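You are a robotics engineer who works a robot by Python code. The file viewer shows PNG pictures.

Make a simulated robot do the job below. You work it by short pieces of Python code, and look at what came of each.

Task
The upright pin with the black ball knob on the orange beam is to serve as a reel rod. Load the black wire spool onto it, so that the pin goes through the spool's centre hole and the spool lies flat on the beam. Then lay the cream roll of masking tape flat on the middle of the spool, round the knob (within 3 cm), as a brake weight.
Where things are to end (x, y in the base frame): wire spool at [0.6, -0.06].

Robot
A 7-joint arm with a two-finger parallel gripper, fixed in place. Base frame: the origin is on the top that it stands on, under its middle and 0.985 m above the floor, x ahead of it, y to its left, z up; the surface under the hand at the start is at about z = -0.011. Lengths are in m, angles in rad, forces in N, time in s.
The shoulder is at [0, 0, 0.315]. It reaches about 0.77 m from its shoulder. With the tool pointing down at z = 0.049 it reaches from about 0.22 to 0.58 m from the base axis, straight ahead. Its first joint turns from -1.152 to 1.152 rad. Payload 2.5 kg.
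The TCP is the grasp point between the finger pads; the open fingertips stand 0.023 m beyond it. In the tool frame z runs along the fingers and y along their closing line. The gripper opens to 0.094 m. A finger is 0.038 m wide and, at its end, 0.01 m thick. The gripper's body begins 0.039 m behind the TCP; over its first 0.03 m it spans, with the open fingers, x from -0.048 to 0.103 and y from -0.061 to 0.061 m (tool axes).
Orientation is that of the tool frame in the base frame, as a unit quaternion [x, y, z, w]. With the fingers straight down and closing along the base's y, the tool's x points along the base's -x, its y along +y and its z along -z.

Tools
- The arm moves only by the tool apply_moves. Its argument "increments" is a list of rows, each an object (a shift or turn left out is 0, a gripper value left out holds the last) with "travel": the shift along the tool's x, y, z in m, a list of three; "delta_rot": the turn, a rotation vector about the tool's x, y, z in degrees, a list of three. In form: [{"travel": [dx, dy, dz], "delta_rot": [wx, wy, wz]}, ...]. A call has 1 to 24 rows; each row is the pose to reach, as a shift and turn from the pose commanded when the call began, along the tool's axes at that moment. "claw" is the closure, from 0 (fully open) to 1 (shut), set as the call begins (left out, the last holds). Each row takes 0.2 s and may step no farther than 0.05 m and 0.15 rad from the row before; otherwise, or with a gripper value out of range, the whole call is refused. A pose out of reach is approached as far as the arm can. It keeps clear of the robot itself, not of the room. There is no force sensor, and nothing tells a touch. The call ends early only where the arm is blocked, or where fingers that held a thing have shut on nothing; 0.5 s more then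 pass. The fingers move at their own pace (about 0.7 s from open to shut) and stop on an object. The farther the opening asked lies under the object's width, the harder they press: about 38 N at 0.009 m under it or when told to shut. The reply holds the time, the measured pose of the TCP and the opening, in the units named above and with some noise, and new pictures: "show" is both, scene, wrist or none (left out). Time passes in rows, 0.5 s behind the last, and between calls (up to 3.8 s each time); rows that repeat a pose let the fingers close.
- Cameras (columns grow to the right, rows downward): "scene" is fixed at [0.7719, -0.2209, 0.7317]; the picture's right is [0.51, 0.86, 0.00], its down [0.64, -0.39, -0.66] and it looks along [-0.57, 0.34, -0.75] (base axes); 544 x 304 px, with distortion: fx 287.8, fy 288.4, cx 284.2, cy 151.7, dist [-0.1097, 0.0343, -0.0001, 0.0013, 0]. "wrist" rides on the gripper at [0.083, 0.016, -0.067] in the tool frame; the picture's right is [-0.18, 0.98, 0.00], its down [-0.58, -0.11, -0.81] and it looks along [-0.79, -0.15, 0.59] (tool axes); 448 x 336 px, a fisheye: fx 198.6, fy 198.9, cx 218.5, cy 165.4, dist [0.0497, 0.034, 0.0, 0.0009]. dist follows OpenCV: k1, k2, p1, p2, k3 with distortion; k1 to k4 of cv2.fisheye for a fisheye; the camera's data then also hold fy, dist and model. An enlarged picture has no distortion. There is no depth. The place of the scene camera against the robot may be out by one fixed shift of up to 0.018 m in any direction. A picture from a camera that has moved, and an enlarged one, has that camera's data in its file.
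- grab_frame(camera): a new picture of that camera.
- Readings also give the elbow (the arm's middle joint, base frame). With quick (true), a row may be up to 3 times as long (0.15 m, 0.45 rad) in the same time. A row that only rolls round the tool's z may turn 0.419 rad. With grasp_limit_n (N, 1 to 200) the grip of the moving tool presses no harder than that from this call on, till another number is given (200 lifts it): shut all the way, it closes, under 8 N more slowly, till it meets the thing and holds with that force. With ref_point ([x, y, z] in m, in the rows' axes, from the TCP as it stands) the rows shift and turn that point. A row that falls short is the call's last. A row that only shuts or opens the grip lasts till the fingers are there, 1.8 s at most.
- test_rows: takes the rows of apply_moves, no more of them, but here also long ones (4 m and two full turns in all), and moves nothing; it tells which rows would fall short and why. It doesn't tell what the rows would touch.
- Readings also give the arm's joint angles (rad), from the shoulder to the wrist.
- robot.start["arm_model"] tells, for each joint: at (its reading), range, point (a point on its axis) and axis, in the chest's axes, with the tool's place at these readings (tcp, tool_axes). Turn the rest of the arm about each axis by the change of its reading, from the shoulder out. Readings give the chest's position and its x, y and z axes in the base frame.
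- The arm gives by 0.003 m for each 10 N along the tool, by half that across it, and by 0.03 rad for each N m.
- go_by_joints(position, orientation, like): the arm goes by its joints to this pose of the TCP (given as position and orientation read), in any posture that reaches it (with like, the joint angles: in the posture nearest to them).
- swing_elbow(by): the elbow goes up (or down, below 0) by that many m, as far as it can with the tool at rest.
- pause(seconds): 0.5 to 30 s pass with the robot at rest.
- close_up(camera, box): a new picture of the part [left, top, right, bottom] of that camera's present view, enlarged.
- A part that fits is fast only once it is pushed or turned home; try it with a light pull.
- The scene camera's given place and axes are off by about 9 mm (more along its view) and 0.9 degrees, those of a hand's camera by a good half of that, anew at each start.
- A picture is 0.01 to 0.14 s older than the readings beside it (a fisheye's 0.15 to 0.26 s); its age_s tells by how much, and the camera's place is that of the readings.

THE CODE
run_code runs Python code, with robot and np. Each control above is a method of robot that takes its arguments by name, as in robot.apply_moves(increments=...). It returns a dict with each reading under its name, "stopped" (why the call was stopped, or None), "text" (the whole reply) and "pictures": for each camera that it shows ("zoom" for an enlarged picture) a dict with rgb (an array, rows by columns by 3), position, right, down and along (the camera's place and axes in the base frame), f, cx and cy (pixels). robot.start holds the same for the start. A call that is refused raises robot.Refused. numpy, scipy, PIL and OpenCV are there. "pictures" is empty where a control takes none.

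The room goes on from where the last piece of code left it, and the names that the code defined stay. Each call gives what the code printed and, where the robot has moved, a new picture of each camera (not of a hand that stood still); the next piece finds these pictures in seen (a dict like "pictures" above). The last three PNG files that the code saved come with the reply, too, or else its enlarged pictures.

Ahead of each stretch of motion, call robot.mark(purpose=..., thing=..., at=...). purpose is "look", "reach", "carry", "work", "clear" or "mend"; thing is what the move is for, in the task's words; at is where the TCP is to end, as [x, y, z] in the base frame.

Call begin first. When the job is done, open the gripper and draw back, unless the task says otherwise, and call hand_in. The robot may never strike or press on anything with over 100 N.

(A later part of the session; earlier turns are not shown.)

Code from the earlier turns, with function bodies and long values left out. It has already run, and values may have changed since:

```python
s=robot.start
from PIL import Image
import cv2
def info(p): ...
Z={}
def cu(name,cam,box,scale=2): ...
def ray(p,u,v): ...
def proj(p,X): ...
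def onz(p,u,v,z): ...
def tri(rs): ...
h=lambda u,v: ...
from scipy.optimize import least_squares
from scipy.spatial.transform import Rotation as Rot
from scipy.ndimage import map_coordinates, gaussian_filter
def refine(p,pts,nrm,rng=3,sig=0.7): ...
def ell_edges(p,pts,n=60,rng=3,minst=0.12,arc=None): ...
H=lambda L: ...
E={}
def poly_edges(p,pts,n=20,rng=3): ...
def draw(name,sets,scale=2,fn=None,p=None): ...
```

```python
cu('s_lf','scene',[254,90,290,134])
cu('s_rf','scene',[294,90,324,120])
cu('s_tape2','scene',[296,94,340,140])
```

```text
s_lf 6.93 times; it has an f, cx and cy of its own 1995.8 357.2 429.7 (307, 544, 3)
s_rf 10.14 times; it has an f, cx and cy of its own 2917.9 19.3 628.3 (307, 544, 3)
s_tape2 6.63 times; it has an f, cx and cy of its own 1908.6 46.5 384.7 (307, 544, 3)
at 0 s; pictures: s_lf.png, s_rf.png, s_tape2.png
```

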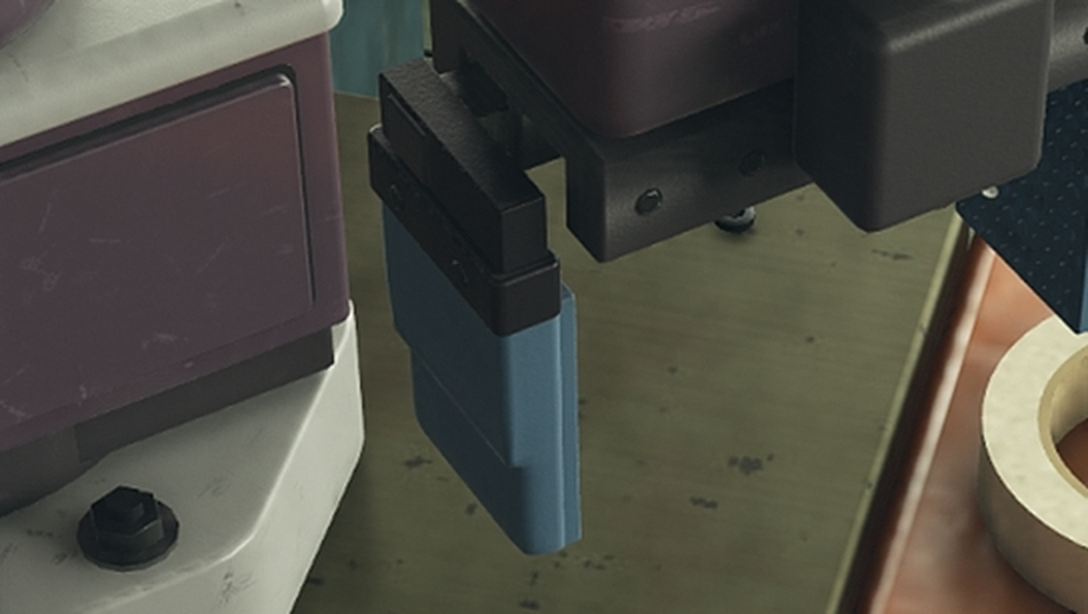

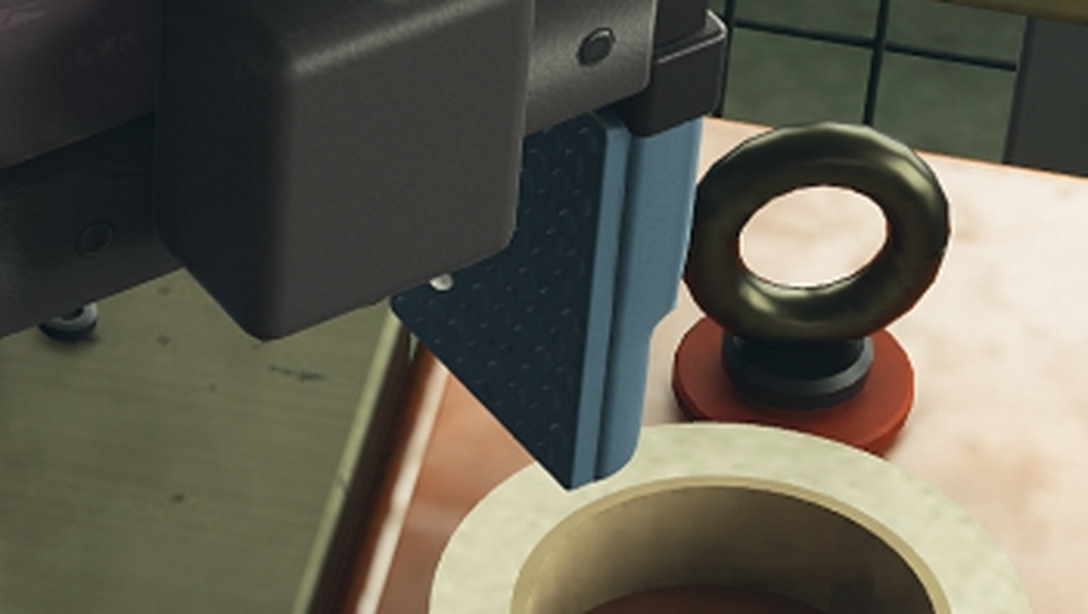

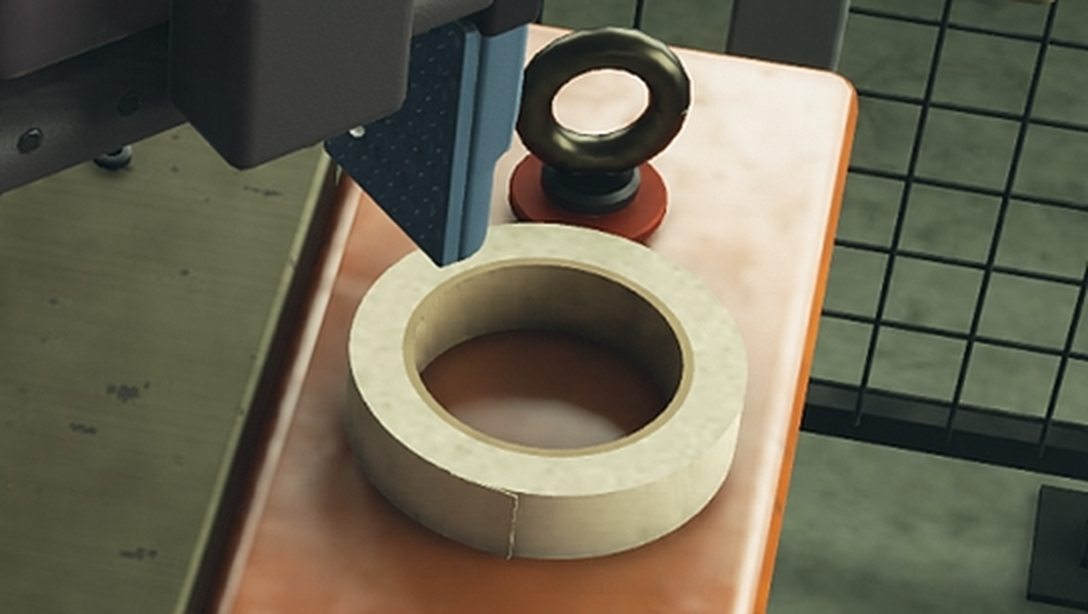

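```python
E['t_top']=('s_tape2',ell_edges(Z['s_tape2'],H([(540,223),(349,345),(747,375),(550,496),(400,263),(690,272),(400,440),(690,458)]),40))
E['t_in']=('s_tape2',ell_edges(Z['s_tape2'],H([(545,264),(415,345),(683,365),(550,448),(455,286),(645,295),(450,412),(640,425)]),30,rng=2))
E['t_bot']=('s_tape2',poly_edges(Z['s_tape2'],H([(370,478),(430,530),(510,557),(600,554),(680,520),(720,478)])))
draw('s_tape2',[e[1] for e in E.values() if e[0]=='s_tape2'])
P0=np.array(s['position']);R0=Rot.from_quat(s['orientation']).as_matrix()
# corrections: scene (dp world, drot in cam frame); wrist (dp in cam frame, drot in cam frame)
def corr(p,c,kind):
    Rc=np.stack([p['right'],p['down'],p['along']],1)
    U,_,Vt=np.linalg.svd(Rc);Rc=U@Vt
    q=dict(p);Rn=Rc@Rot.from_rotvec(c[3:6]).as_matrix()
    q['position']=np.array(p['position'])+Rc@c[:3];q['right'],q['down'],q['along']=Rn.T
    return q
def rays(p,uv):
    uv=np.atleast_2d(uv)
    d=((uv[:,0]-p['cx'])/p['f'])[:,None]*p['right']+((uv[:,1]-p['cy'])/p['f'])[:,None]*p['down']+p['along']
    return d/np.linalg.norm(d,axis=1)[:,None]
def circ_res(p,uv,c,r):
    d=rays(p,uv);o=p['position'];t=(c[2]-o[2])/d[:,2];X=o+d*t[:,None]
    return (np.linalg.norm(X[:,:2]-c[:2],axis=1)-r)/t
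def ball_res(p,uv,c,r):
    d=rays(p,uv);v=c-p['position'];L=np.linalg.norm(v)
    return np.arccos(np.clip(d@v/L,-1,1))-np.arcsin(r/L)
def pt_res(p,uv,X):
    d=rays(p,uv)[0];v=X-p['position'];return d-v/np.linalg.norm(v)
PT={'b1':[('s_pin',h(170,523)),('w_pin',h(160,474))],'b2':[('s_pin',h(325,565)),('w_pin',h(292,538))],'b0':[('s_pin',h(9,479)),('w_pin',h(11,404))],
'c1':[('s_pin',h(215,499)),('w_pin',h(209,447))],
'l1':[('s_spool',h(679,199)),('w_spool',h(581,471))],'l2':[('s_spool',h(783,225)),('w_spool',h(647,525))],'l3':[('s_spool',h(743,402)),('w_spool',h(532,643))],'l4':[('s_spool',h(633,374)),('w_spool',h(469,598))],
'noz':[('s_weld',h(1007,28)),('w_weld',h(640,853))],'yel':[('s_weld',h(678,329)),('w_weld',h(407,742))],'blu':[('s_weld',h(580,308)),('w_weld',h(391,718))],'nw':[('s_weld',h(463,164)),('w_weld',h(427,698))],
'blk1':[('s_lad',h(781,241)),('w_lad',h(720,452))],'blk2':[('s_lad',h(765,297)),('w_lad',h(695,511))]}
ring=H([(238,192),(291,303),(475,345),(670,292),(757,180)])
FING=[('w_lf',h(523,138),(1,-1)),('w_lf',h(690,420),(-1,-1)),('w_rf',h(202,166),(1,1)),('w_rf',h(143,455),(-1,1)),
('s_lf',h(581,539),(-1,-1)),('s_rf',h(570,492),(-1,1)),('s_rf',h(388,305),(1,1))]
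class PV:
    def __init__(s,d): s.k=list(d);s.n=[np.size(d[k]) for k in s.k];s.x0=np.concatenate([np.ravel(d[k]) for k in s.k]).astype(float)
    def u(s,x):
        o={};i=0
        for k,n in zip(s.k,s.n): o[k]=x[i:i+n] if n>1 else x[i];i+=n
        return o
d0=dict(cs=np.zeros(6),cw=np.zeros(6),sp=[.45,.017],zt=.05,zb=-.01,R=.1,r=.026,ball=[.59,-.052,.06],rb=.02,tp=[.1,.35],tz=.02,tR=.055,tr=.038,rg=[.2,.055,-2.2],fg=[.019,.047,.023])
for k,v in PT.items(): d0['p_'+k]=tri([ray(Z[n],*uv) for n,uv in v])[0]
pv=PV(d0)
def resid(x,zprior=True,detail=False):
    v=pv.u(x);C={n:corr(Z[n],v['cs'] if n[0]=='s' else v['cw'],n[0]) for n in used}
    R={}
    sa=0.0007
    for k,(n,uv) in E.items():
        t=k.split('_')[1]
        if k[0]=='t':
            c=np.r_[v['tp'],v['zb'] if t=='bot' else v['tz']];R[k]=circ_res(C[n],uv,c,v['tr'] if t=='in' else v['tR'])/sa/2
        elif t=='ball': R[k]=ball_res(C[n],uv,v['ball'],v['rb'])/sa/2
        else:
            c=np.r_[v['sp'],v['zb'] if t=='bot' else v['zt']];R[k]=circ_res(C[n],uv,c,v['r'] if t=='hole' else v['R'])/sa/2
    for k,ob in PT.items():
        sg=0.003 if k in('yel','blu','nw','blk1','blk2') else 0.001
        R['p'+k]=np.concatenate([pt_res(C[n],uv,v['p_'+k]) for n,uv in ob])/sg
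        if k[0]=='l': R['z'+k]=[(v['p_'+k][2]-v['zt']-.0003)/.0005]
    R['ring']=np.concatenate([pt_res(C['s_ring'],uv,np.array([v['rg'][1]*np.cos(v['rg'][2]+i*np.pi/4),v['rg'][1]*np.sin(v['rg'][2]+i*np.pi/4),v['rg'][0]])) for i,uv in enumerate(ring)])/.0007
    R['fing']=np.concatenate([pt_res(C[n],uv,P0+R0@(v['fg']*[a,b,1]))/(0.006 if n[0]=='w' else .0012) for n,uv,(a,b) in FING])
    R['fg']=(v['fg']-[.019,.047,.023])/.0007
    R['cs']=v['cs']/[.009,.009,.012,.01,.01,.01];R['cw']=v['cw']/[.003,.003,.004,.006,.006,.006]
    if zprior: R['zb']=[(v['zb']+.011)/.002]
    if detail: return R
    return np.concatenate([np.ravel(r) for r in R.values()])
used=['s_spool','w_spool','s_pin','w_pin','s_tape2','s_weld','w_weld','s_lad','w_lad','s_ring','w_lf','w_rf','s_lf','s_rf']
for zp in (False,True):
    sol=least_squares(resid,pv.x0,args=(zp,),loss='soft_l1',x_scale=0.01)
    V=pv.u(sol.x);SD=pv.u(np.sqrt(np.diag(np.linalg.inv(sol.jac.T@sol.jac))))
    print(zp,sol.cost)
    for k in V: print(' ',k,np.round(V[k],4),np.round(SD[k],4))
print({k:round(float(np.sqrt(np.mean(np.square(r)))),2) for k,r in resid(sol.x,True,True).items()})
```

```text
False 29.32282591078221
  cs [ 0.0062 -0.0059 -0.0202 -0.0101  0.0032 -0.0082] [0.0025 0.0028 0.0064 0.004  0.0034 0.0035]
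  cw [-0.0062 -0.     -0.0135  0.0043 -0.0013 -0.005 ] [0.0006 0.0008 0.0016 0.0031 0.0037 0.0031]
  sp [0.4509 0.0186] [0.0011 0.0009]
  zt 0.0509 0.003
  zb -0.0023 0.0037
  R 0.0987 0.001
  r 0.0254 0.0003
  ball [ 0.5974 -0.0538  0.0537] [0.0021 0.0018 0.0031]
  rb 0.0204 0.0002
  tp [0.1767 0.2932] [0.002  0.0036]
  tz 0.0221 0.0035
  tR 0.0554 0.0006
  tr 0.0374 0.0005
  rg [ 0.1988  0.056  -2.048 ] [0.0023 0.0005 0.0099]
  fg [0.0186 0.0471 0.0231] [0.0004 0.0005 0.0007]
  p_b1 [ 0.5873 -0.136   0.0056] [0.002  0.0026 0.0037]
  p_b2 [ 0.611  -0.1123  0.0058] [0.0022 0.0025 0.0037]
  p_b0 [ 0.5624 -0.1612  0.006 ] [0.0017 0.0027 0.0037]
  p_c1 [ 0.5864 -0.1247 -0.0004] [0.002  0.0025 0.0038]
  p_l1 [0.4568 0.0743 0.0513] [0.0014 0.001  0.003 ]
  p_l2 [0.4852 0.1013 0.0512] [0.0016 0.0011 0.003 ]
  p_l3 [0.5359 0.0467 0.0513] [0.0019 0.0011 0.003 ]
  p_l4 [0.5066 0.02   0.051 ] [0.0016 0.0011 0.003 ]
  p_noz [ 0.7775  0.8392 -0.0456] [0.0073 0.009  0.0055]
  p_yel [ 0.7975  0.7889 -0.3746] [0.009  0.013  0.0139]
  p_blu [ 0.7503  0.74   -0.3753] [0.0082 0.0122 0.0138]
  p_nw [ 0.6458  0.6448 -0.2344] [0.0062 0.0098 0.0104]
  p_blk1 [ 0.4251 -0.0943 -0.0395] [0.0018 0.0023 0.0055]
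  p_blk2 [ 0.4522 -0.1209 -0.0389] [0.0019 0.0026 0.0053]
True 31.230072277246805
  cs [ 0.0032 -0.0062 -0.0289 -0.0122  0.007  -0.0049] [0.0023 0.0029 0.0059 0.004  0.0031 0.0035]
  cw [-0.0058  0.0002 -0.0148  0.0061 -0.0046 -0.0021] [0.0007 0.0009 0.0017 0.0031 0.0038 0.0029]
  sp [0.4519 0.0182] [0.0011 0.001 ]
  zt 0.0461 0.0024
  zb -0.0084 0.003
  R 0.1002 0.0009
  r 0.0258 0.0002
  ball [ 0.6002 -0.0559  0.0489] [0.0019 0.0018 0.0025]
  rb 0.0207 0.0002
  tp [0.1753 0.2982] [0.002  0.0033]
  tz 0.0165 0.0028
  tR 0.0562 0.0006
  tr 0.0379 0.0005
  rg [ 0.1998  0.0564 -2.054 ] [0.0025 0.0005 0.0097]
  fg [0.0187 0.0476 0.0234] [0.0004 0.0006 0.0008]
  p_b1 [ 0.5895 -0.1394 -0.0001] [0.0018 0.0025 0.0031]
  p_b2 [ 0.6137 -0.1154  0.    ] [0.002  0.0024 0.0031]
  p_b0 [ 0.5641 -0.1648  0.0003] [0.0016 0.0026 0.003 ]
  p_c1 [ 0.5887 -0.1279 -0.0062] [0.0018 0.0024 0.0031]
  p_l1 [0.4582 0.0747 0.0465] [0.0013 0.001  0.0025]
  p_l2 [0.4871 0.1019 0.0464] [0.0015 0.0011 0.0025]
  p_l3 [0.5383 0.0463 0.0465] [0.0018 0.0012 0.0025]
  p_l4 [0.5084 0.0193 0.0462] [0.0015 0.0012 0.0025]
  p_noz [ 0.7879  0.8513 -0.0528] [0.0066 0.0079 0.005 ]
  p_yel [ 0.8088  0.8021 -0.3895] [0.0083 0.0122 0.013 ]
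  p_blu [ 0.7605  0.7524 -0.3902] [0.0076 0.0114 0.0129]
  p_nw [ 0.6533  0.6551 -0.2457] [0.0058 0.0092 0.0098]
  p_blk1 [ 0.4252 -0.0963 -0.046 ] [0.0019 0.0023 0.005 ]
  p_blk2 [ 0.4526 -0.1234 -0.0453] [0.0019 0.0025 0.0048]
{'s_top': 0.16, 's_hole': 0.15, 'w_top': 0.84, 'w_hole': 0.53, 's_ball': 0.17, 'w_ball': 0.32, 's_bot': 0.11, 'w_bot': 0.35, 't_top': 0.22, 't_in': 0.23, 't_bot': 0.09, 'pb1': 0.01, 'pb2': 0.11, 'pb0': 0.02, 'pc1': 0.01, 'pl1': 0.27, 'zl1': 0.25, 'pl2': 0.09, 'zl2': 0.08, 'pl3': 0.21, 'zl3': 0.27, 'pl4': 0.26, 'zl4': 0.34, 'pnoz': 0.04, 'pyel': 0.05, 'pblu': 0.09, 'pnw': 0.07, 'pblk1': 0.14, 'pblk2': 0.13, 'ring': 0.18, 'fing': 0.22, 'fg': 0.62, 'cs': 1.2, 'cw': 1.78, 'zb': 1.32}
at 0 s; pictures: s_tape2_o.png
```

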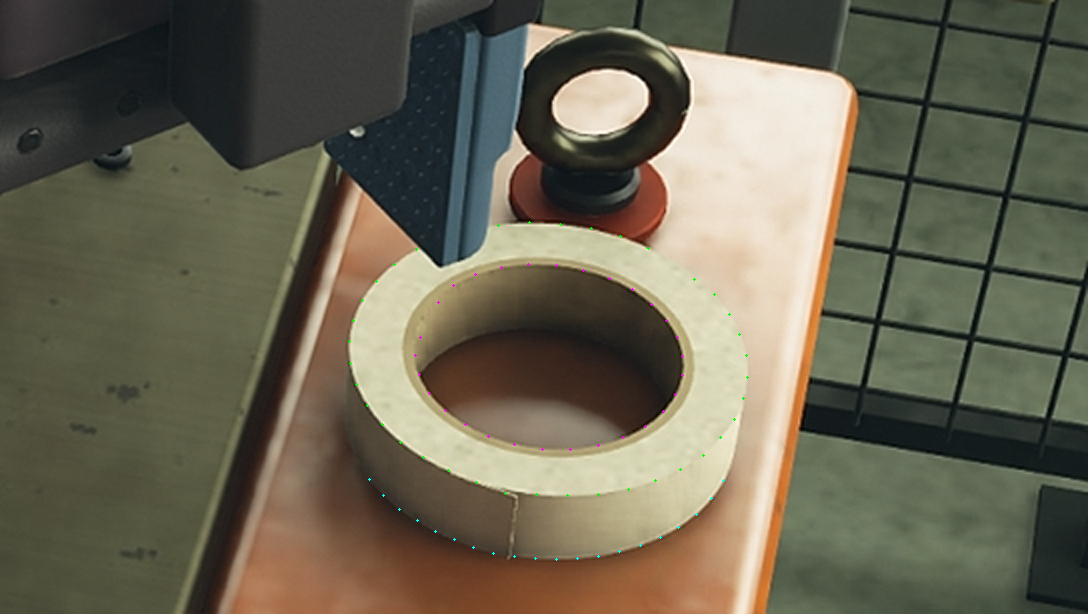

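```python
def corr(p,c,kind=None):
    Rc=np.stack([p['right'],p['down'],p['along']],1)
    U,_,Vt=np.linalg.svd(Rc);Rc=U@Vt
    q=dict(p);Rn=Rc@Rot.from_rotvec(c[3:6]).as_matrix()
    q['position']=np.array(p['position'])+Rc@c[:3];q['right'],q['down'],q['along']=Rn.T
    if len(c)>6:
        q['f']=p['f']*(1+c[6])
        if 'fy' in p: q['fy']=p['fy']*(1+c[6])
    return q
d0['fs']=0.;d0['fw']=0.;pv=PV(d0)
_res=resid
def resid2(x,zp=True,detail=False):
    v=pv.u(x);sv={n:Z[n]['f'] for n in used}
    for n in used: Z[n]['f']=sv[n]*(1+(v['fs'] if n[0]=='s' else v['fw']))
    r=_res(x,zp,detail)
    for n in used: Z[n]['f']=sv[n]
    if detail: return r
    return np.r_[r,v['fs']/.01,v['fw']/.01]
for zp in (False,True):
    sol=least_squares(resid2,pv.x0,args=(zp,),loss='soft_l1',f_scale=2,x_scale=0.01)
    V=pv.u(sol.x);SD=pv.u(np.sqrt(np.diag(np.linalg.inv(sol.jac.T@sol.jac))))
    print(zp,sol.cost)
    for k in V:
        if k[:2]!='p_':print(' ',k,np.round(V[k],4),np.round(SD[k],4))
D=resid2(sol.x,True,True)
print({k:round(float(np.sqrt(np.mean(np.square(r)))),2) for k,r in D.items()})
print(D['w_top'],D['w_hole'])
CS=np.r_[V['cs'],V['fs']];CW=np.r_[V['cw'],V['fw']]
zb=V['zb']
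for n,L in [('s_spool',[(797,2),(774,148),(699,535),(691,610)]),('s_pin',[(693,22),(597,612)]),('s_tape2',[(852,110),(760,610)]),('w_pin',[(668,374),(245,892)]),('w_weld',[(46,682),(603,5)]),('s_spool',[(309,437),(254,612)]),('s_lad',[(812,237),(695,612)]),('w_weld',[(150,3),(2,335)])]:
    p=corr(Z[n],CS if n[0]=='s' else CW)
    for q in L:
        X=onz(p,*h(*q),zb-.002);print(n,q,X,'n=%.4f u=%.4f'%((X[0]+X[1])/2**.5,(X[0]-X[1])/2**.5))
for k in ['sp','ball','tp']:
    X=V[k];print(k,'n=%.4f u=%.4f'%((X[0]+X[1])/2**.5,(X[0]-X[1])/2**.5))
```

```text
False 33.28041569792413
  cs [ 0.0054 -0.0056 -0.0163 -0.0096  0.0042 -0.0081] [0.0024 0.0026 0.0082 0.0038 0.0032 0.0033]
  cw [-0.006  -0.0005 -0.0115  0.0019 -0.0016 -0.0057] [0.0006 0.0008 0.0016 0.003  0.0034 0.0029]
  sp [0.451  0.0185] [0.0011 0.0009]
  zt 0.051 0.0027
  zb -0.0018 0.0034
  R 0.0987 0.0009
  r 0.0254 0.0002
  ball [ 0.5974 -0.0539  0.0542] [0.002  0.0017 0.0028]
  rb 0.0204 0.0002
  tp [0.1769 0.2937] [0.0019 0.0034]
  tz 0.0226 0.0032
  tR 0.0555 0.0006
  tr 0.0375 0.0005
  rg [ 0.1993  0.0561 -2.0476] [0.0024 0.0005 0.0095]
  fg [0.0185 0.0469 0.0232] [0.0004 0.0005 0.0007]
  fs -0.0055 0.0083
  fw -0.0081 0.0038
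True 35.86244396107971
  cs [ 0.0023 -0.006  -0.0248 -0.0121  0.0083 -0.0047] [0.0021 0.0027 0.008  0.0037 0.0028 0.003 ]
  cw [-0.0056 -0.0004 -0.0127  0.0039 -0.0049 -0.0028] [0.0006 0.0009 0.0016 0.0029 0.0032 0.0026]
  sp [0.4521 0.0182] [0.001  0.0009]
  zt 0.0459 0.0018
  zb -0.0084 0.0021
  R 0.1002 0.0007
  r 0.0258 0.0002
  ball [ 0.6003 -0.0561  0.049 ] [0.0016 0.0015 0.0018]
  rb 0.0207 0.0002
  tp [0.1754 0.299 ] [0.0018 0.0027]
  tz 0.0165 0.002
  tR 0.0563 0.0005
  tr 0.038 0.0004
  rg [ 0.2002  0.0565 -2.0539] [0.0024 0.0004 0.0091]
  fg [0.0186 0.0474 0.0235] [0.0004 0.0005 0.0007]
  fs -0.0063 0.0086
  fw -0.0083 0.0039
{'s_top': 0.17, 's_hole': 0.15, 'w_top': 0.83, 'w_hole': 0.38, 's_ball': 0.19, 'w_ball': 0.32, 's_bot': 0.14, 'w_bot': 0.38, 't_top': 0.22, 't_in': 0.24, 't_bot': 0.09, 'pb1': 0.14, 'pb2': 0.2, 'pb0': 0.15, 'pc1': 0.11, 'pl1': 0.21, 'zl1': 0.19, 'pl2': 0.06, 'zl2': 0.02, 'pl3': 0.15, 'zl3': 0.21, 'pl4': 0.3, 'zl4': 0.4, 'pnoz': 0.11, 'pyel': 0.09, 'pblu': 0.06, 'pnw': 0.07, 'pblk1': 0.11, 'pblk2': 0.18, 'ring': 0.18, 'fing': 0.26, 'fg': 0.6, 'cs': 1.09, 'cw': 1.57, 'zb': 1.3}
[ 0.8272  0.6184  0.4407  0.1076  0.267   0.0748  0.0065  0.3325  0.3009
  0.0753 -0.1983  0.0059  0.1447 -0.2768  0.0145  0.139  -0.1306  0.6763
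  0.3868  0.5886  0.5654  0.4446  0.7317  0.557   0.5499  0.8564  1.7969
 -0.4986 -0.4916 -0.942  -0.2779  0.0865 -0.0735 -0.1028  0.0004  0.0432
  0.0087 -0.1183  4.8023  0.6294  1.5613  0.1286 -0.7373 -0.7371 -0.5331
 -0.5827 -0.6181 -0.6099 -1.0187 -0.84   -0.5473 -0.603  -0.5178 -0.2959
 -0.1697 -0.1391  0.0004  0.0245  0.3151] [ 0.1523 -0.9607  0.2115  0.0794 -0.0504 -0.1645 -0.4156 -0.27   -0.3911
 -0.4257 -0.5407 -0.4045 -0.3773 -0.494  -0.2575 -0.2356 -0.0991 -0.0579
  0.2544  0.0601  0.141   0.1245  0.2365  0.5103  0.5749  0.4579  0.5792]
s_spool (797, 2) [ 0.3756  0.2011 -0.0104] n=0.4078 u=0.1234
s_spool (774, 148) [ 0.4318  0.147  -0.0104] n=0.4093 u=0.2014
s_spool (699, 535) [ 0.5532  0.0233 -0.0104] n=0.4077 u=0.3747
s_spool (691, 610) [ 0.5746  0.0047 -0.0104] n=0.4097 u=0.4030
s_pin (693, 22) [ 0.5528  0.0241 -0.0104] n=0.4080 u=0.3739
s_pin (597, 612) [ 0.6494 -0.0689 -0.0104] n=0.4105 u=0.5079
s_tape2 (852, 110) [ 0.1104  0.4656 -0.0104] n=0.4073 u=-0.2512
s_tape2 (760, 610) [ 0.2671  0.3089 -0.0104] n=0.4072 u=-0.0296
w_pin (668, 374) [ 0.5911 -0.019  -0.0104] n=0.4046 u=0.4314
w_pin (245, 892) [ 0.7514 -0.1797 -0.0104] n=0.4043 u=0.6584
w_weld (46, 682) [ 0.4471  0.1255 -0.0104] n=0.4049 u=0.2274
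w_weld (603, 5) [ 0.2436  0.3314 -0.0104] n=0.4066 u=-0.0621
s_spool (309, 437) [ 0.4461 -0.0815 -0.0104] n=0.2578 u=0.3730
s_spool (254, 612) [ 0.4949 -0.1302 -0.0104] n=0.2579 u=0.4421
s_lad (812, 237) [ 0.4484 -0.0853 -0.0104] n=0.2567 u=0.3774
s_lad (695, 612) [ 0.5985 -0.2342 -0.0104] n=0.2576 u=0.5888
w_weld (150, 3) [ 0.2099  0.1556 -0.0104] n=0.2584 u=0.0384
w_weld (2, 335) [ 0.2753  0.0956 -0.0104] n=0.2623 u=0.1271
sp n=0.3325 u=0.3069
ball n=0.3848 u=0.4641
tp n=0.3354 u=-0.0874
at 0 s; pictures: none, as the robot has not moved
```

```python
U=np.array([1,-1,0])/2**.5;N=np.array([1,1,0])/2**.5;ZZ=np.array([0,0,1.])
def un(X): return np.array([X@U,X@N,X[2]])
def xyz(u,n,z): return u*U+n*N+z*ZZ
def C(n): return corr(Z[n],CS if n[0]=='s' else CW)
cu('s_valve','scene',[305,222,355,276])
cu('w_valve','wrist',[225,75,275,125])
cu('s_strap','scene',[315,145,385,205])
X,e=tri([ray(C('s_spool'),*h(885,598)),ray(C('w_spool'),*h(577,643))]);print(un(X),e)
```

```text
s_valve 5.42 times; it has an f, cx and cy of its own 1561.0 18.4 -383.2 (307, 544, 3)
w_valve 7.82 times; it has an f, cx and cy of its own 1553.9 -42.3 767.1 (448, 448, 3)
s_strap 5.05 times; it has an f, cx and cy of its own 1454.6 -64.8 33.9 (307, 544, 3)
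[ 0.3729  0.4775 -0.0325] [np.float64(0.0018560490000980928), np.float64(0.0018560490000981691)]
at 0 s; pictures: s_valve.png, w_valve.png, s_strap.png
```

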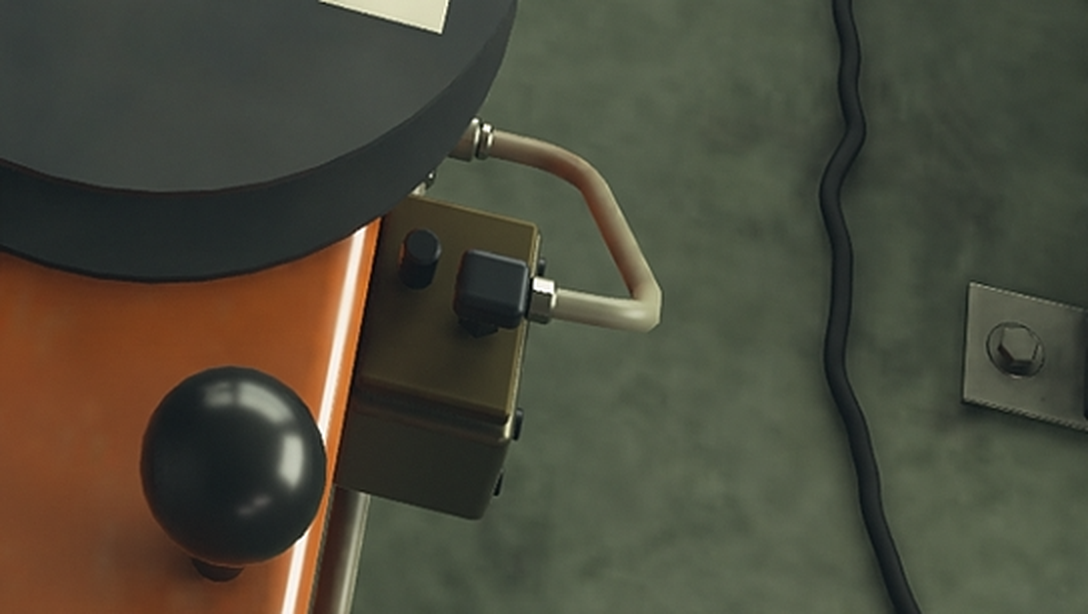

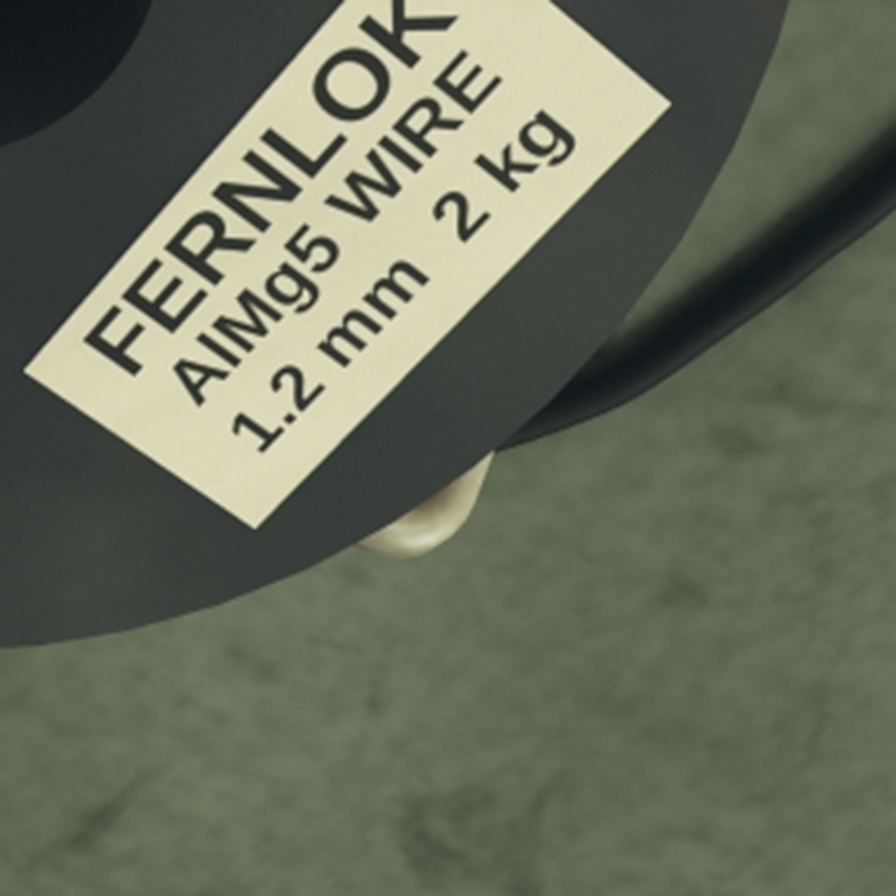

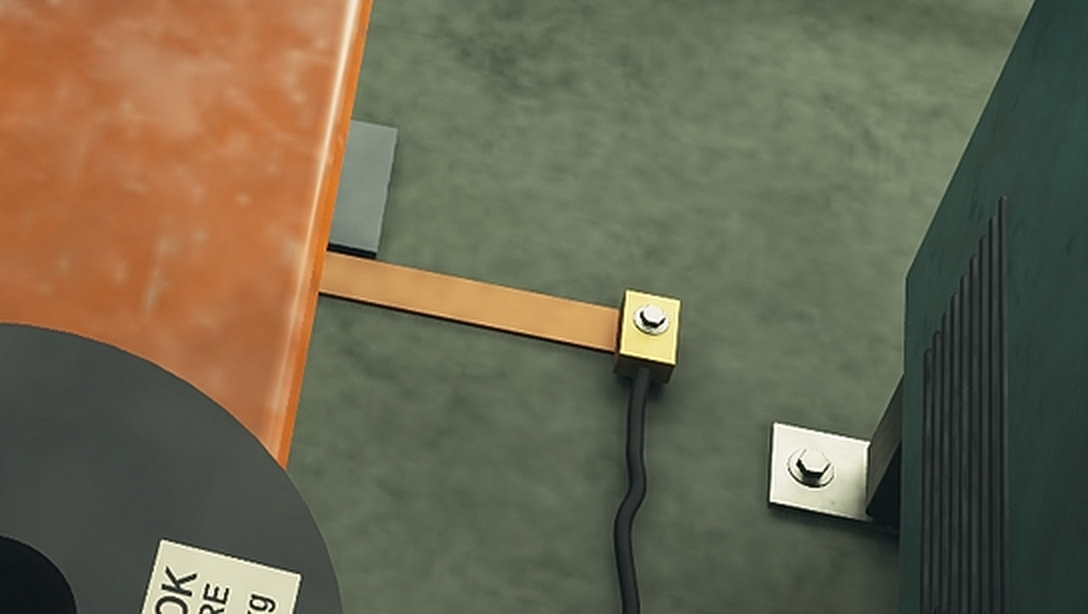

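```python
from scipy.spatial.transform import Slerp
P0=np.array([.3707,.0397,.3342])
cmdP=P0.copy();cmdR=R0.copy()
def rows_of(poses):
    return [dict(travel=[float(x) for x in cmdR.T@(p-cmdP)],delta_rot=[float(x) for x in np.degrees(Rot.from_matrix(cmdR.T@R).as_rotvec())]) for p,R in poses]
def steps(poses):
    pp=[(cmdP,cmdR)]+list(poses)
    return np.array([[np.linalg.norm(b[0]-a[0]),Rot.from_matrix(a[1].T@b[1]).magnitude()] for a,b in zip(pp,pp[1:])])
LOG=[]
def go(poses,**kw):
    global cmdP,cmdR
    r=robot.apply_moves(increments=rows_of(poses),**kw)
    cmdP,cmdR=poses[-1][0].copy(),poses[-1][1].copy()
    LOG.append((cmdP,cmdR,r));print(r['text'])
    Rm=Rot.from_quat(r['orientation']).as_matrix()
    print('stopped',r['stopped'],'err mm',(np.array(r['position'])-cmdP)*1000,'rot err deg(tool)',np.degrees(Rot.from_matrix(cmdR.T@Rm).as_rotvec()))
    return r
az=np.radians(-52);F=np.array([np.cos(az),np.sin(az),0]);T=np.cross(F,ZZ)
def Rtool(a,F=F):
    a=np.radians(a);z=-np.cos(a)*ZZ+np.sin(a)*F;y=-np.cos(a)*F-np.sin(a)*ZZ
    return np.stack([np.cross(y,z),y,z],1)
def grip_geom(a0,d,sc=.0175):
    a=np.radians(a0);w=((.1-sc)*np.cos(a)+d*np.sin(a))/np.cos(a)**2
    return w,d+w*np.sin(a)
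def tcp_from_tip(tip,R,w): return tip-w/2*R[:,1]-.023*R[:,2]
a0=12;w0,D0=grip_geom(a0,.013);print(w0,D0)
sp=np.r_[V['sp'],0];zt=V['zt']-.001;zb=zt-.055;ball=V['ball']-[0,0,.001]
Rg=Rtool(a0);Pg=tcp_from_tip(sp-.1*F+(zt-D0)*ZZ,Rg,w0)
def spool_frame(th,b=.005):
    t=np.radians(th);es=-np.cos(t)*F+np.sin(t)*ZZ;ez=np.sin(t)*F+np.cos(t)*ZZ
    zeta=(ball[2]-zb-(.1+b)*np.sin(t))/np.cos(t)
    return ball-b*es-zeta*ez,es,ez,zeta
def hand_at(th,al,w,D,b=.005):
    o,es,ez,zeta=spool_frame(th,b);R=Rtool(al-th)
    return tcp_from_tip(o+.1*es+(.055-D)*ez,R,w),R
keys=[(Pg+.045*ZZ,Rg),(Pg,Rg),(Pg+.1*ZZ,Rg)]
p,R=hand_at(22,a0,w0,D0);keys+=[(p+.06*ZZ,R),(p,R),hand_at(11,24,w0,D0),hand_at(0,36,w0,D0)]
for k in keys: print(k[0],np.linalg.norm(k[0]-.171*k[1][:,2]-[0,0,.315]))
print(robot.test_rows(increments=rows_of(keys))['text'])
```

```text
0.08716806669846745 0.03112326013259359
[0.4139 0.0671 0.0904] 0.4074162187077927
[0.4139 0.0671 0.0454] 0.41614630616257187
[0.4139 0.0671 0.1454] 0.4033614695231446
[ 0.5758 -0.0247  0.1621] 0.5962452251585383
[ 0.5758 -0.0247  0.1021] 0.5977067419587242
[ 0.5641 -0.0097  0.0837] 0.5446773465139927
[0.5552 0.0016 0.058 ] 0.5138022146986431
every row is in reach
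at 0 s; pictures: scene, wrist
```

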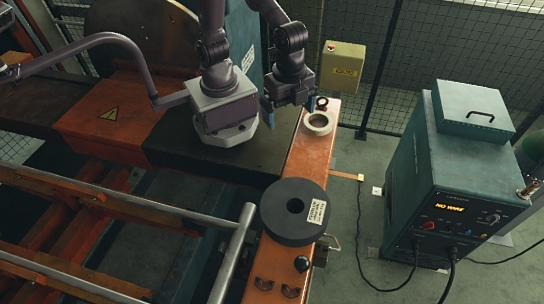

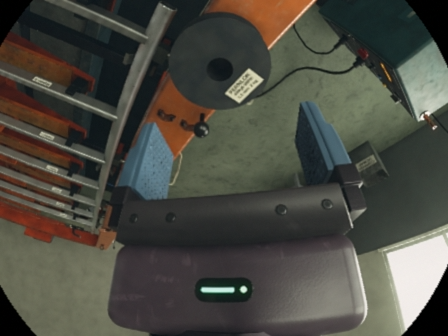

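```python
def ease(n):
    t=np.arange(1,n+1)/n;return t*t*(3-2*t)
def slerp(Ra,Rb,t): return Slerp([0,1],Rot.from_matrix([Ra,Rb]))(float(np.clip(t,0,1))).as_matrix()
def line(p,R,n,p0=None,R0_=None):
    p0=cmdP if p0 is None else p0;Ra=cmdR if R0_ is None else R0_
    return [(p0+(p-p0)*t,slerp(Ra,R,t)) for t in ease(n)]
Ppre=Pg+.048*ZZ-.004*F
robot.mark(purpose='reach',thing='black wire spool',at=[float(x) for x in Pg])
path=line(Ppre,Rg,11);print(steps(path).max(0))
r1=go(path,claw=0)
cu('w1_all','wrist',[110,60,340,230])
cu('s1_spool','scene',[250,160,345,252])
cu('w1_pin','wrist',[20,90,130,200])
```

```text
[0.0335 0.0944]
t: 2.6
position: [0.4107, 0.0707, 0.0917]
orientation: [-0.322, 0.941, -0.1, 0.034]
grip_width: 0.0939
joint angles: [-0.281, 0.787, -0.04, 1.845, -0.384, 0.457, -0.068]
elbow: [0.2224, 0.0655, 0.5079]
joints allow a turn about the tool's z of: [4.189, -3.491]
chest position: [0.001, 0.0002, 0.3157]
chest axes: [[1.0, 0.0, 0.0], [0.0, 1.0, 0.0], [0.0, 0.0, 1.0]]
stopped None err mm [-0.6987  0.4217 -1.6504] rot err deg(tool) [0.124  0.0694 0.2119]
w1_all 1.62 times; it has an f, cx and cy of its own 322.1 208.6 267.2 (448, 448, 3)
s1_spool 3.28 times; it has an f, cx and cy of its own 944.9 227.6 -27.3 (307, 544, 3)
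w1_pin 2.38 times; it has an f, cx and cy of its own 473.6 671.8 295.1 (448, 448, 3)
at 3 s; pictures: scene, wrist, w1_all.png, s1_spool.png, w1_pin.png
```

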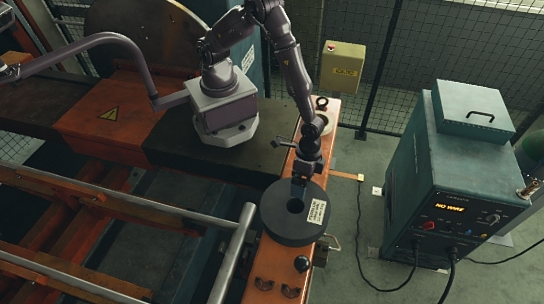

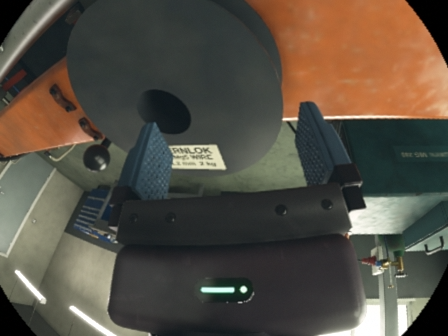

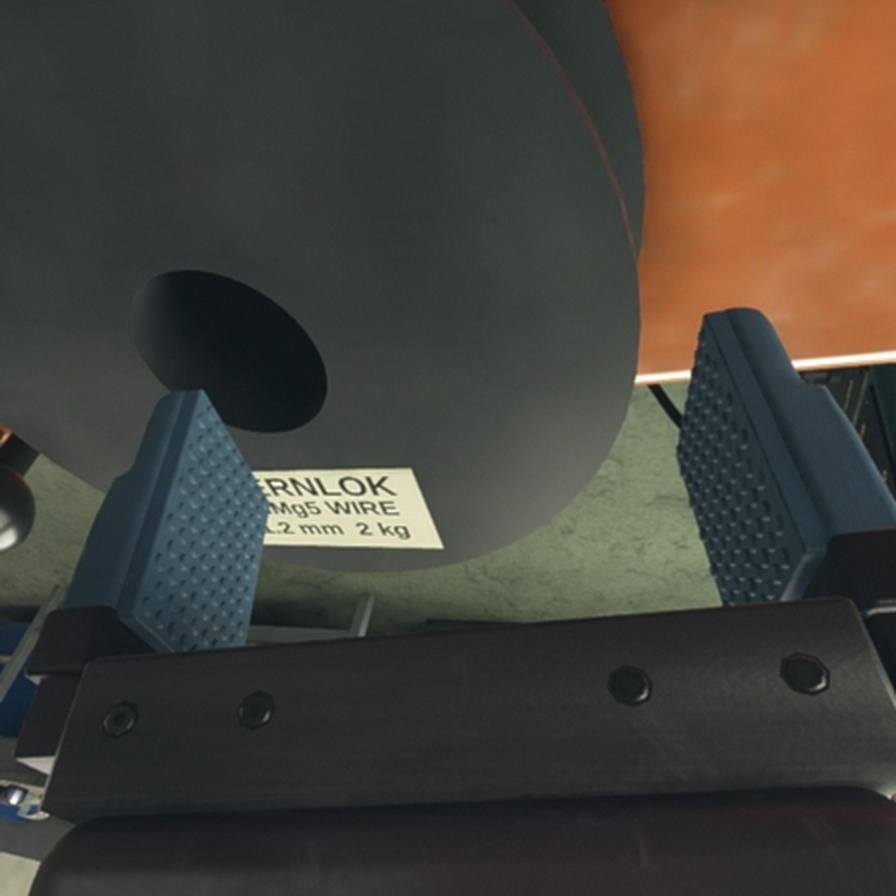

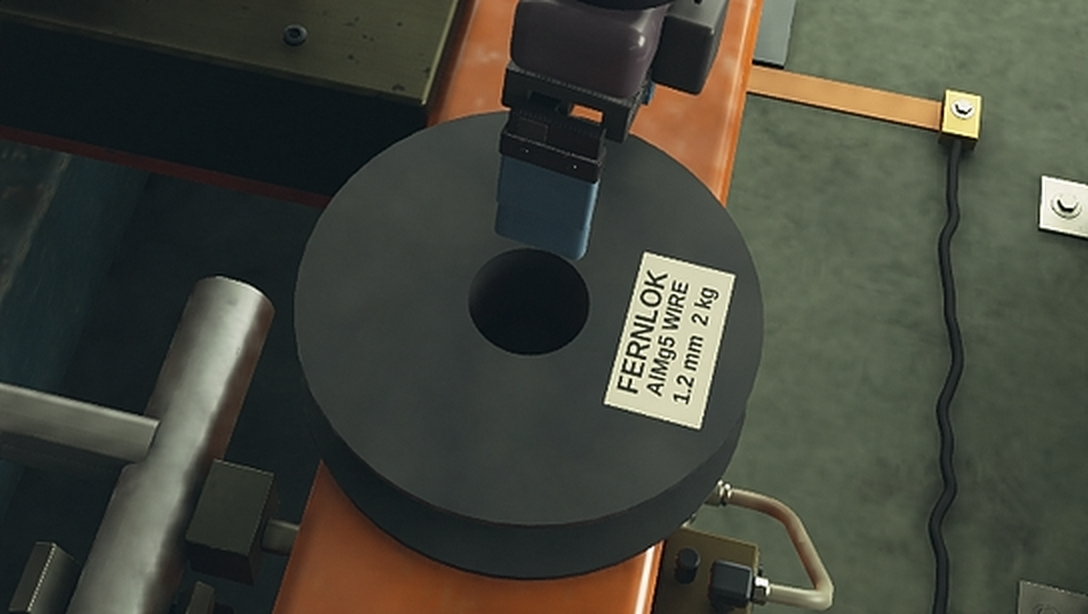

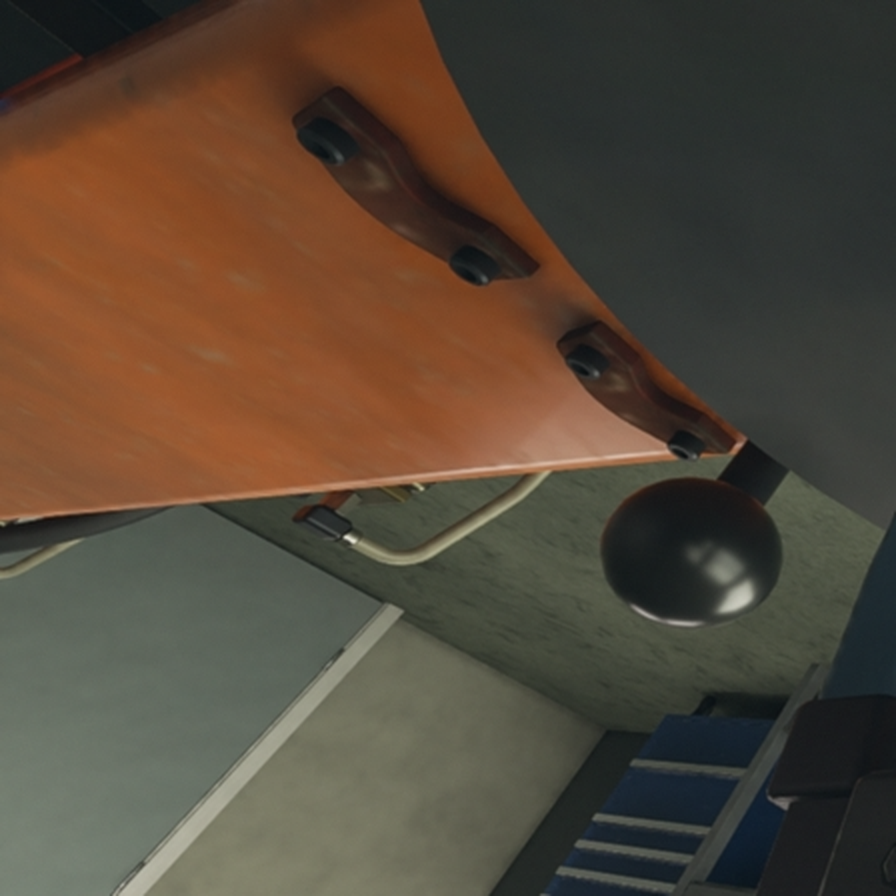

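```python
cu('w1_top','wrist',[120,0,300,150])
cu('s1_f','scene',[282,176,316,204])
for n in ['w1_all','w1_pin','w1_top']: print(info(Z[n]))
g=robot.grab_frame(camera='wrist');print(g['text'],g.keys());print(info(g['pictures']['wrist']))
def circle(c,r,n=90,e1=np.array([1,0,0.]),e2=np.array([0,1,0.])):
    t=np.linspace(0,2*np.pi,n,endpoint=False);return np.array(c)+r*(np.cos(t)[:,None]*e1+np.sin(t)[:,None]*e2)
p=C('w1_all')
draw('w1_all',[proj(p,circle(np.r_[V['sp'],V['zt']],V['R'])),proj(p,circle(np.r_[V['sp'],V['zt']],V['r'])),proj(p,circle(np.r_[V['sp'],V['zb']],V['R']))])
print(proj(C('w1_pin'),V['ball'])*2)
```

```text
w1_top 1.90 times; it has an f, cx and cy of its own 376.6 247.7 446.1 (448, 448, 3)
s1_f 10.94 times; it has an f, cx and cy of its own 3147.5 109.3 -266.0 (307, 544, 3)
{'position': array([0.3284, 0.0414, 0.1547]), 'right': array([-0.444 ,  0.8719, -0.2066]), 'down': array([0.4227, 0.407 , 0.8098]), 'along': array([ 0.7901,  0.2722, -0.5491]), 'f': 322.1, 'cx': 208.6, 'cy': 267.2, 'age_s': 0.196}
{'position': array([0.3284, 0.0414, 0.1547]), 'right': array([-0.444 ,  0.8719, -0.2066]), 'down': array([0.4227, 0.407 , 0.8098]), 'along': array([ 0.7901,  0.2722, -0.5491]), 'f': 473.6, 'cx': 671.8, 'cy': 295.1, 'age_s': 0.196}
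{'position': array([0.3284, 0.0414, 0.1547]), 'right': array([-0.444 ,  0.8719, -0.2066]), 'down': array([0.4227, 0.407 , 0.8098]), 'along': array([ 0.7901,  0.2722, -0.5491]), 'f': 376.6, 'cx': 247.7, 'cy': 446.1, 'age_s': 0.196}
taken dict_keys(['stopped', 'text', 'taken', 'pictures'])
{'position': array([0.3284, 0.0414, 0.1547]), 'right': array([-0.444 ,  0.8719, -0.2066]), 'down': array([0.4227, 0.407 , 0.8098]), 'along': array([ 0.7901,  0.2722, -0.5491]), 'f': 198.6, 'cx': 218.5, 'cy': 165.4, 'fy': 198.9, 'dist': array([0.0497, 0.034 , 0.    , 0.0009]), 'model': 'fisheye', 'age_s': 0.196}
[[703.9316 556.0821]]
at 3 s; pictures: w1_top.png, s1_f.png, w1_all_o.png
```

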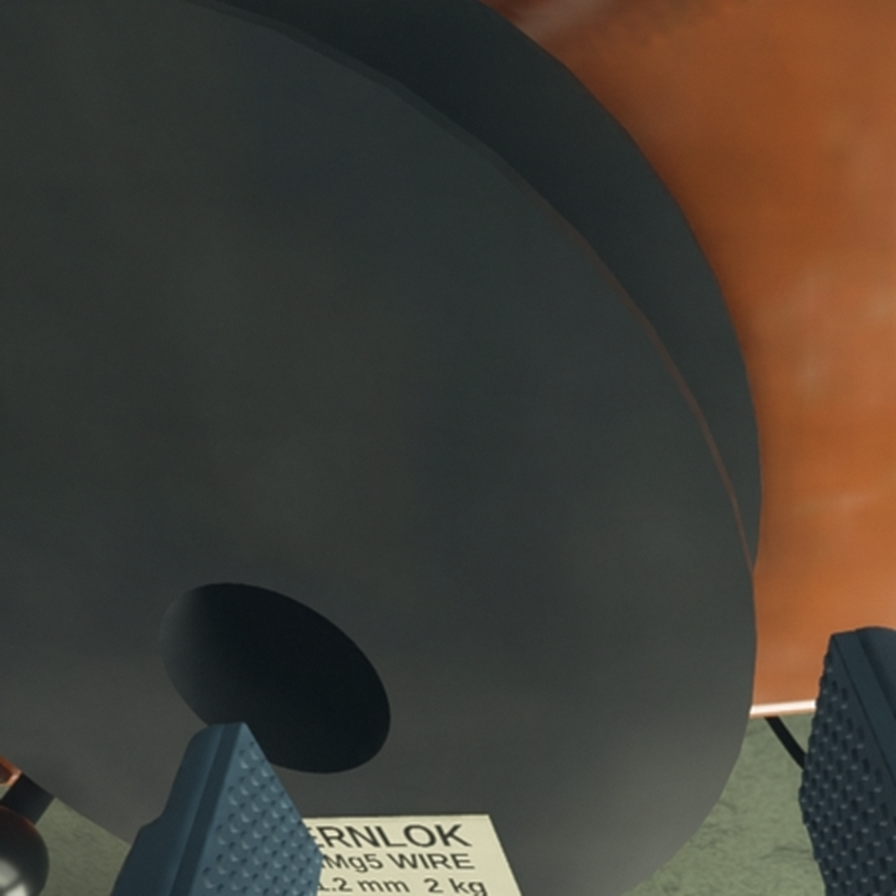

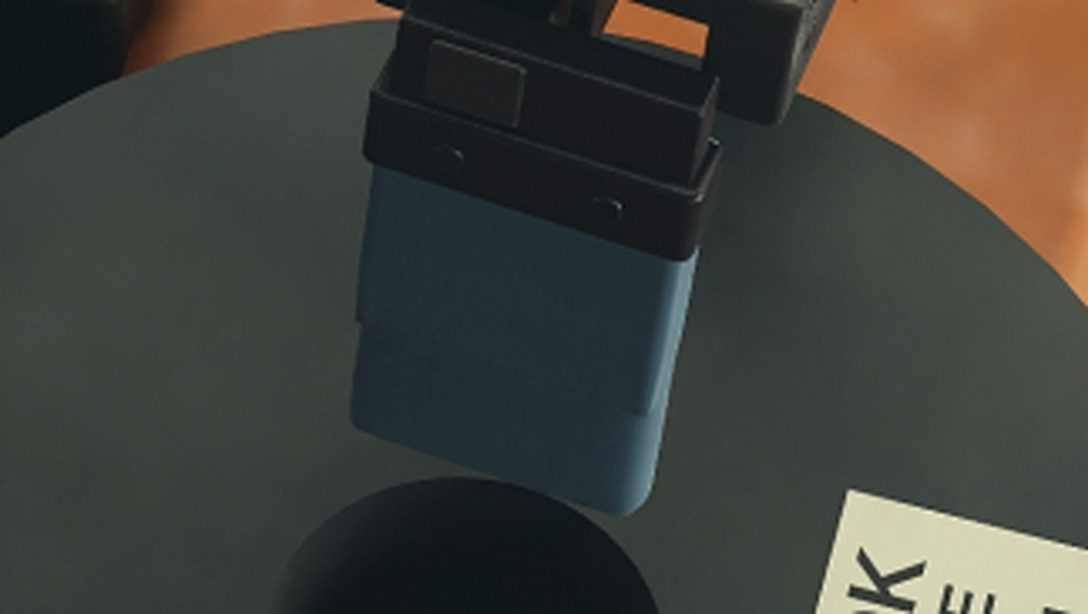

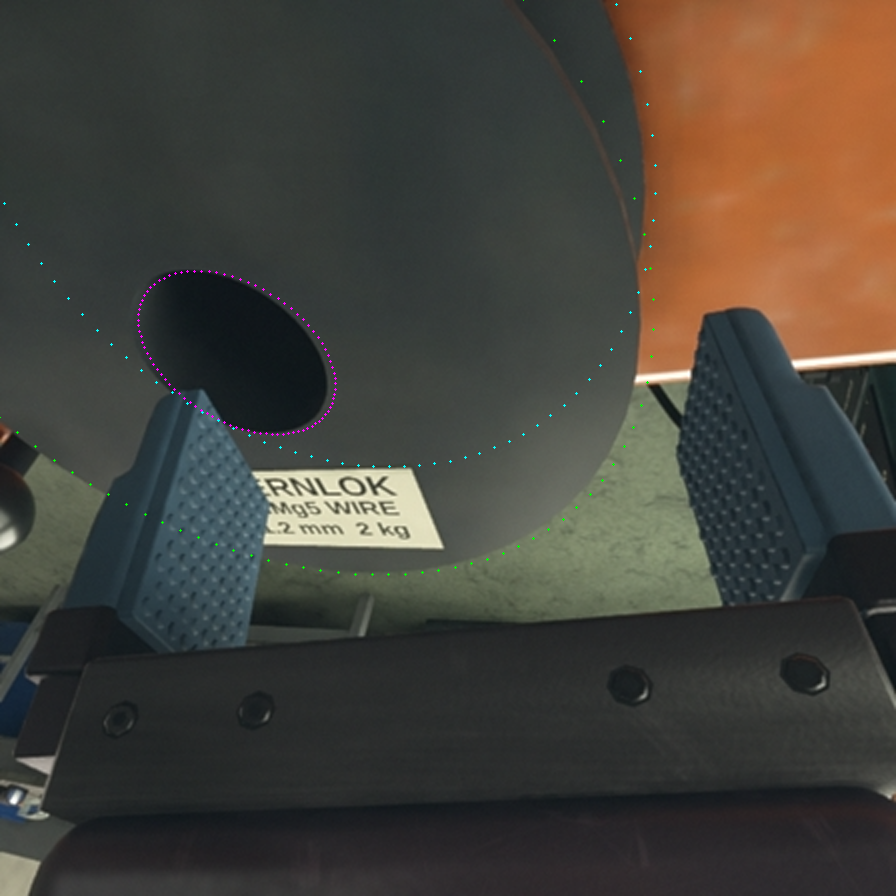

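```python
def bright(name,g=0.5,lo=0,hi=110,scale=2):
    im=np.clip((Z[name]['rgb'].astype(float)-lo)/(hi-lo),0,1)**g*255
    Image.fromarray(cv2.resize(im.astype(np.uint8),None,fx=scale,fy=scale,interpolation=cv2.INTER_CUBIC)).save(name+'_b.png')
cu('s1_side','scene',[258,215,330,255]);cu('w1_side','wrist',[200,0,300,100])
bright('s1_side',.8);bright('w1_side',.8);bright('w_spool',.8)
```

```text
s1_side 7.44 times; it has an f, cx and cy of its own 2141.0 197.9 -472.7 (307, 544, 3)
w1_side 3.06 times; it has an f, cx and cy of its own 608.5 96.9 654.8 (448, 448, 3)
at 3 s; pictures: s1_side_b.png, w1_side_b.png, w_spool_b.png
```

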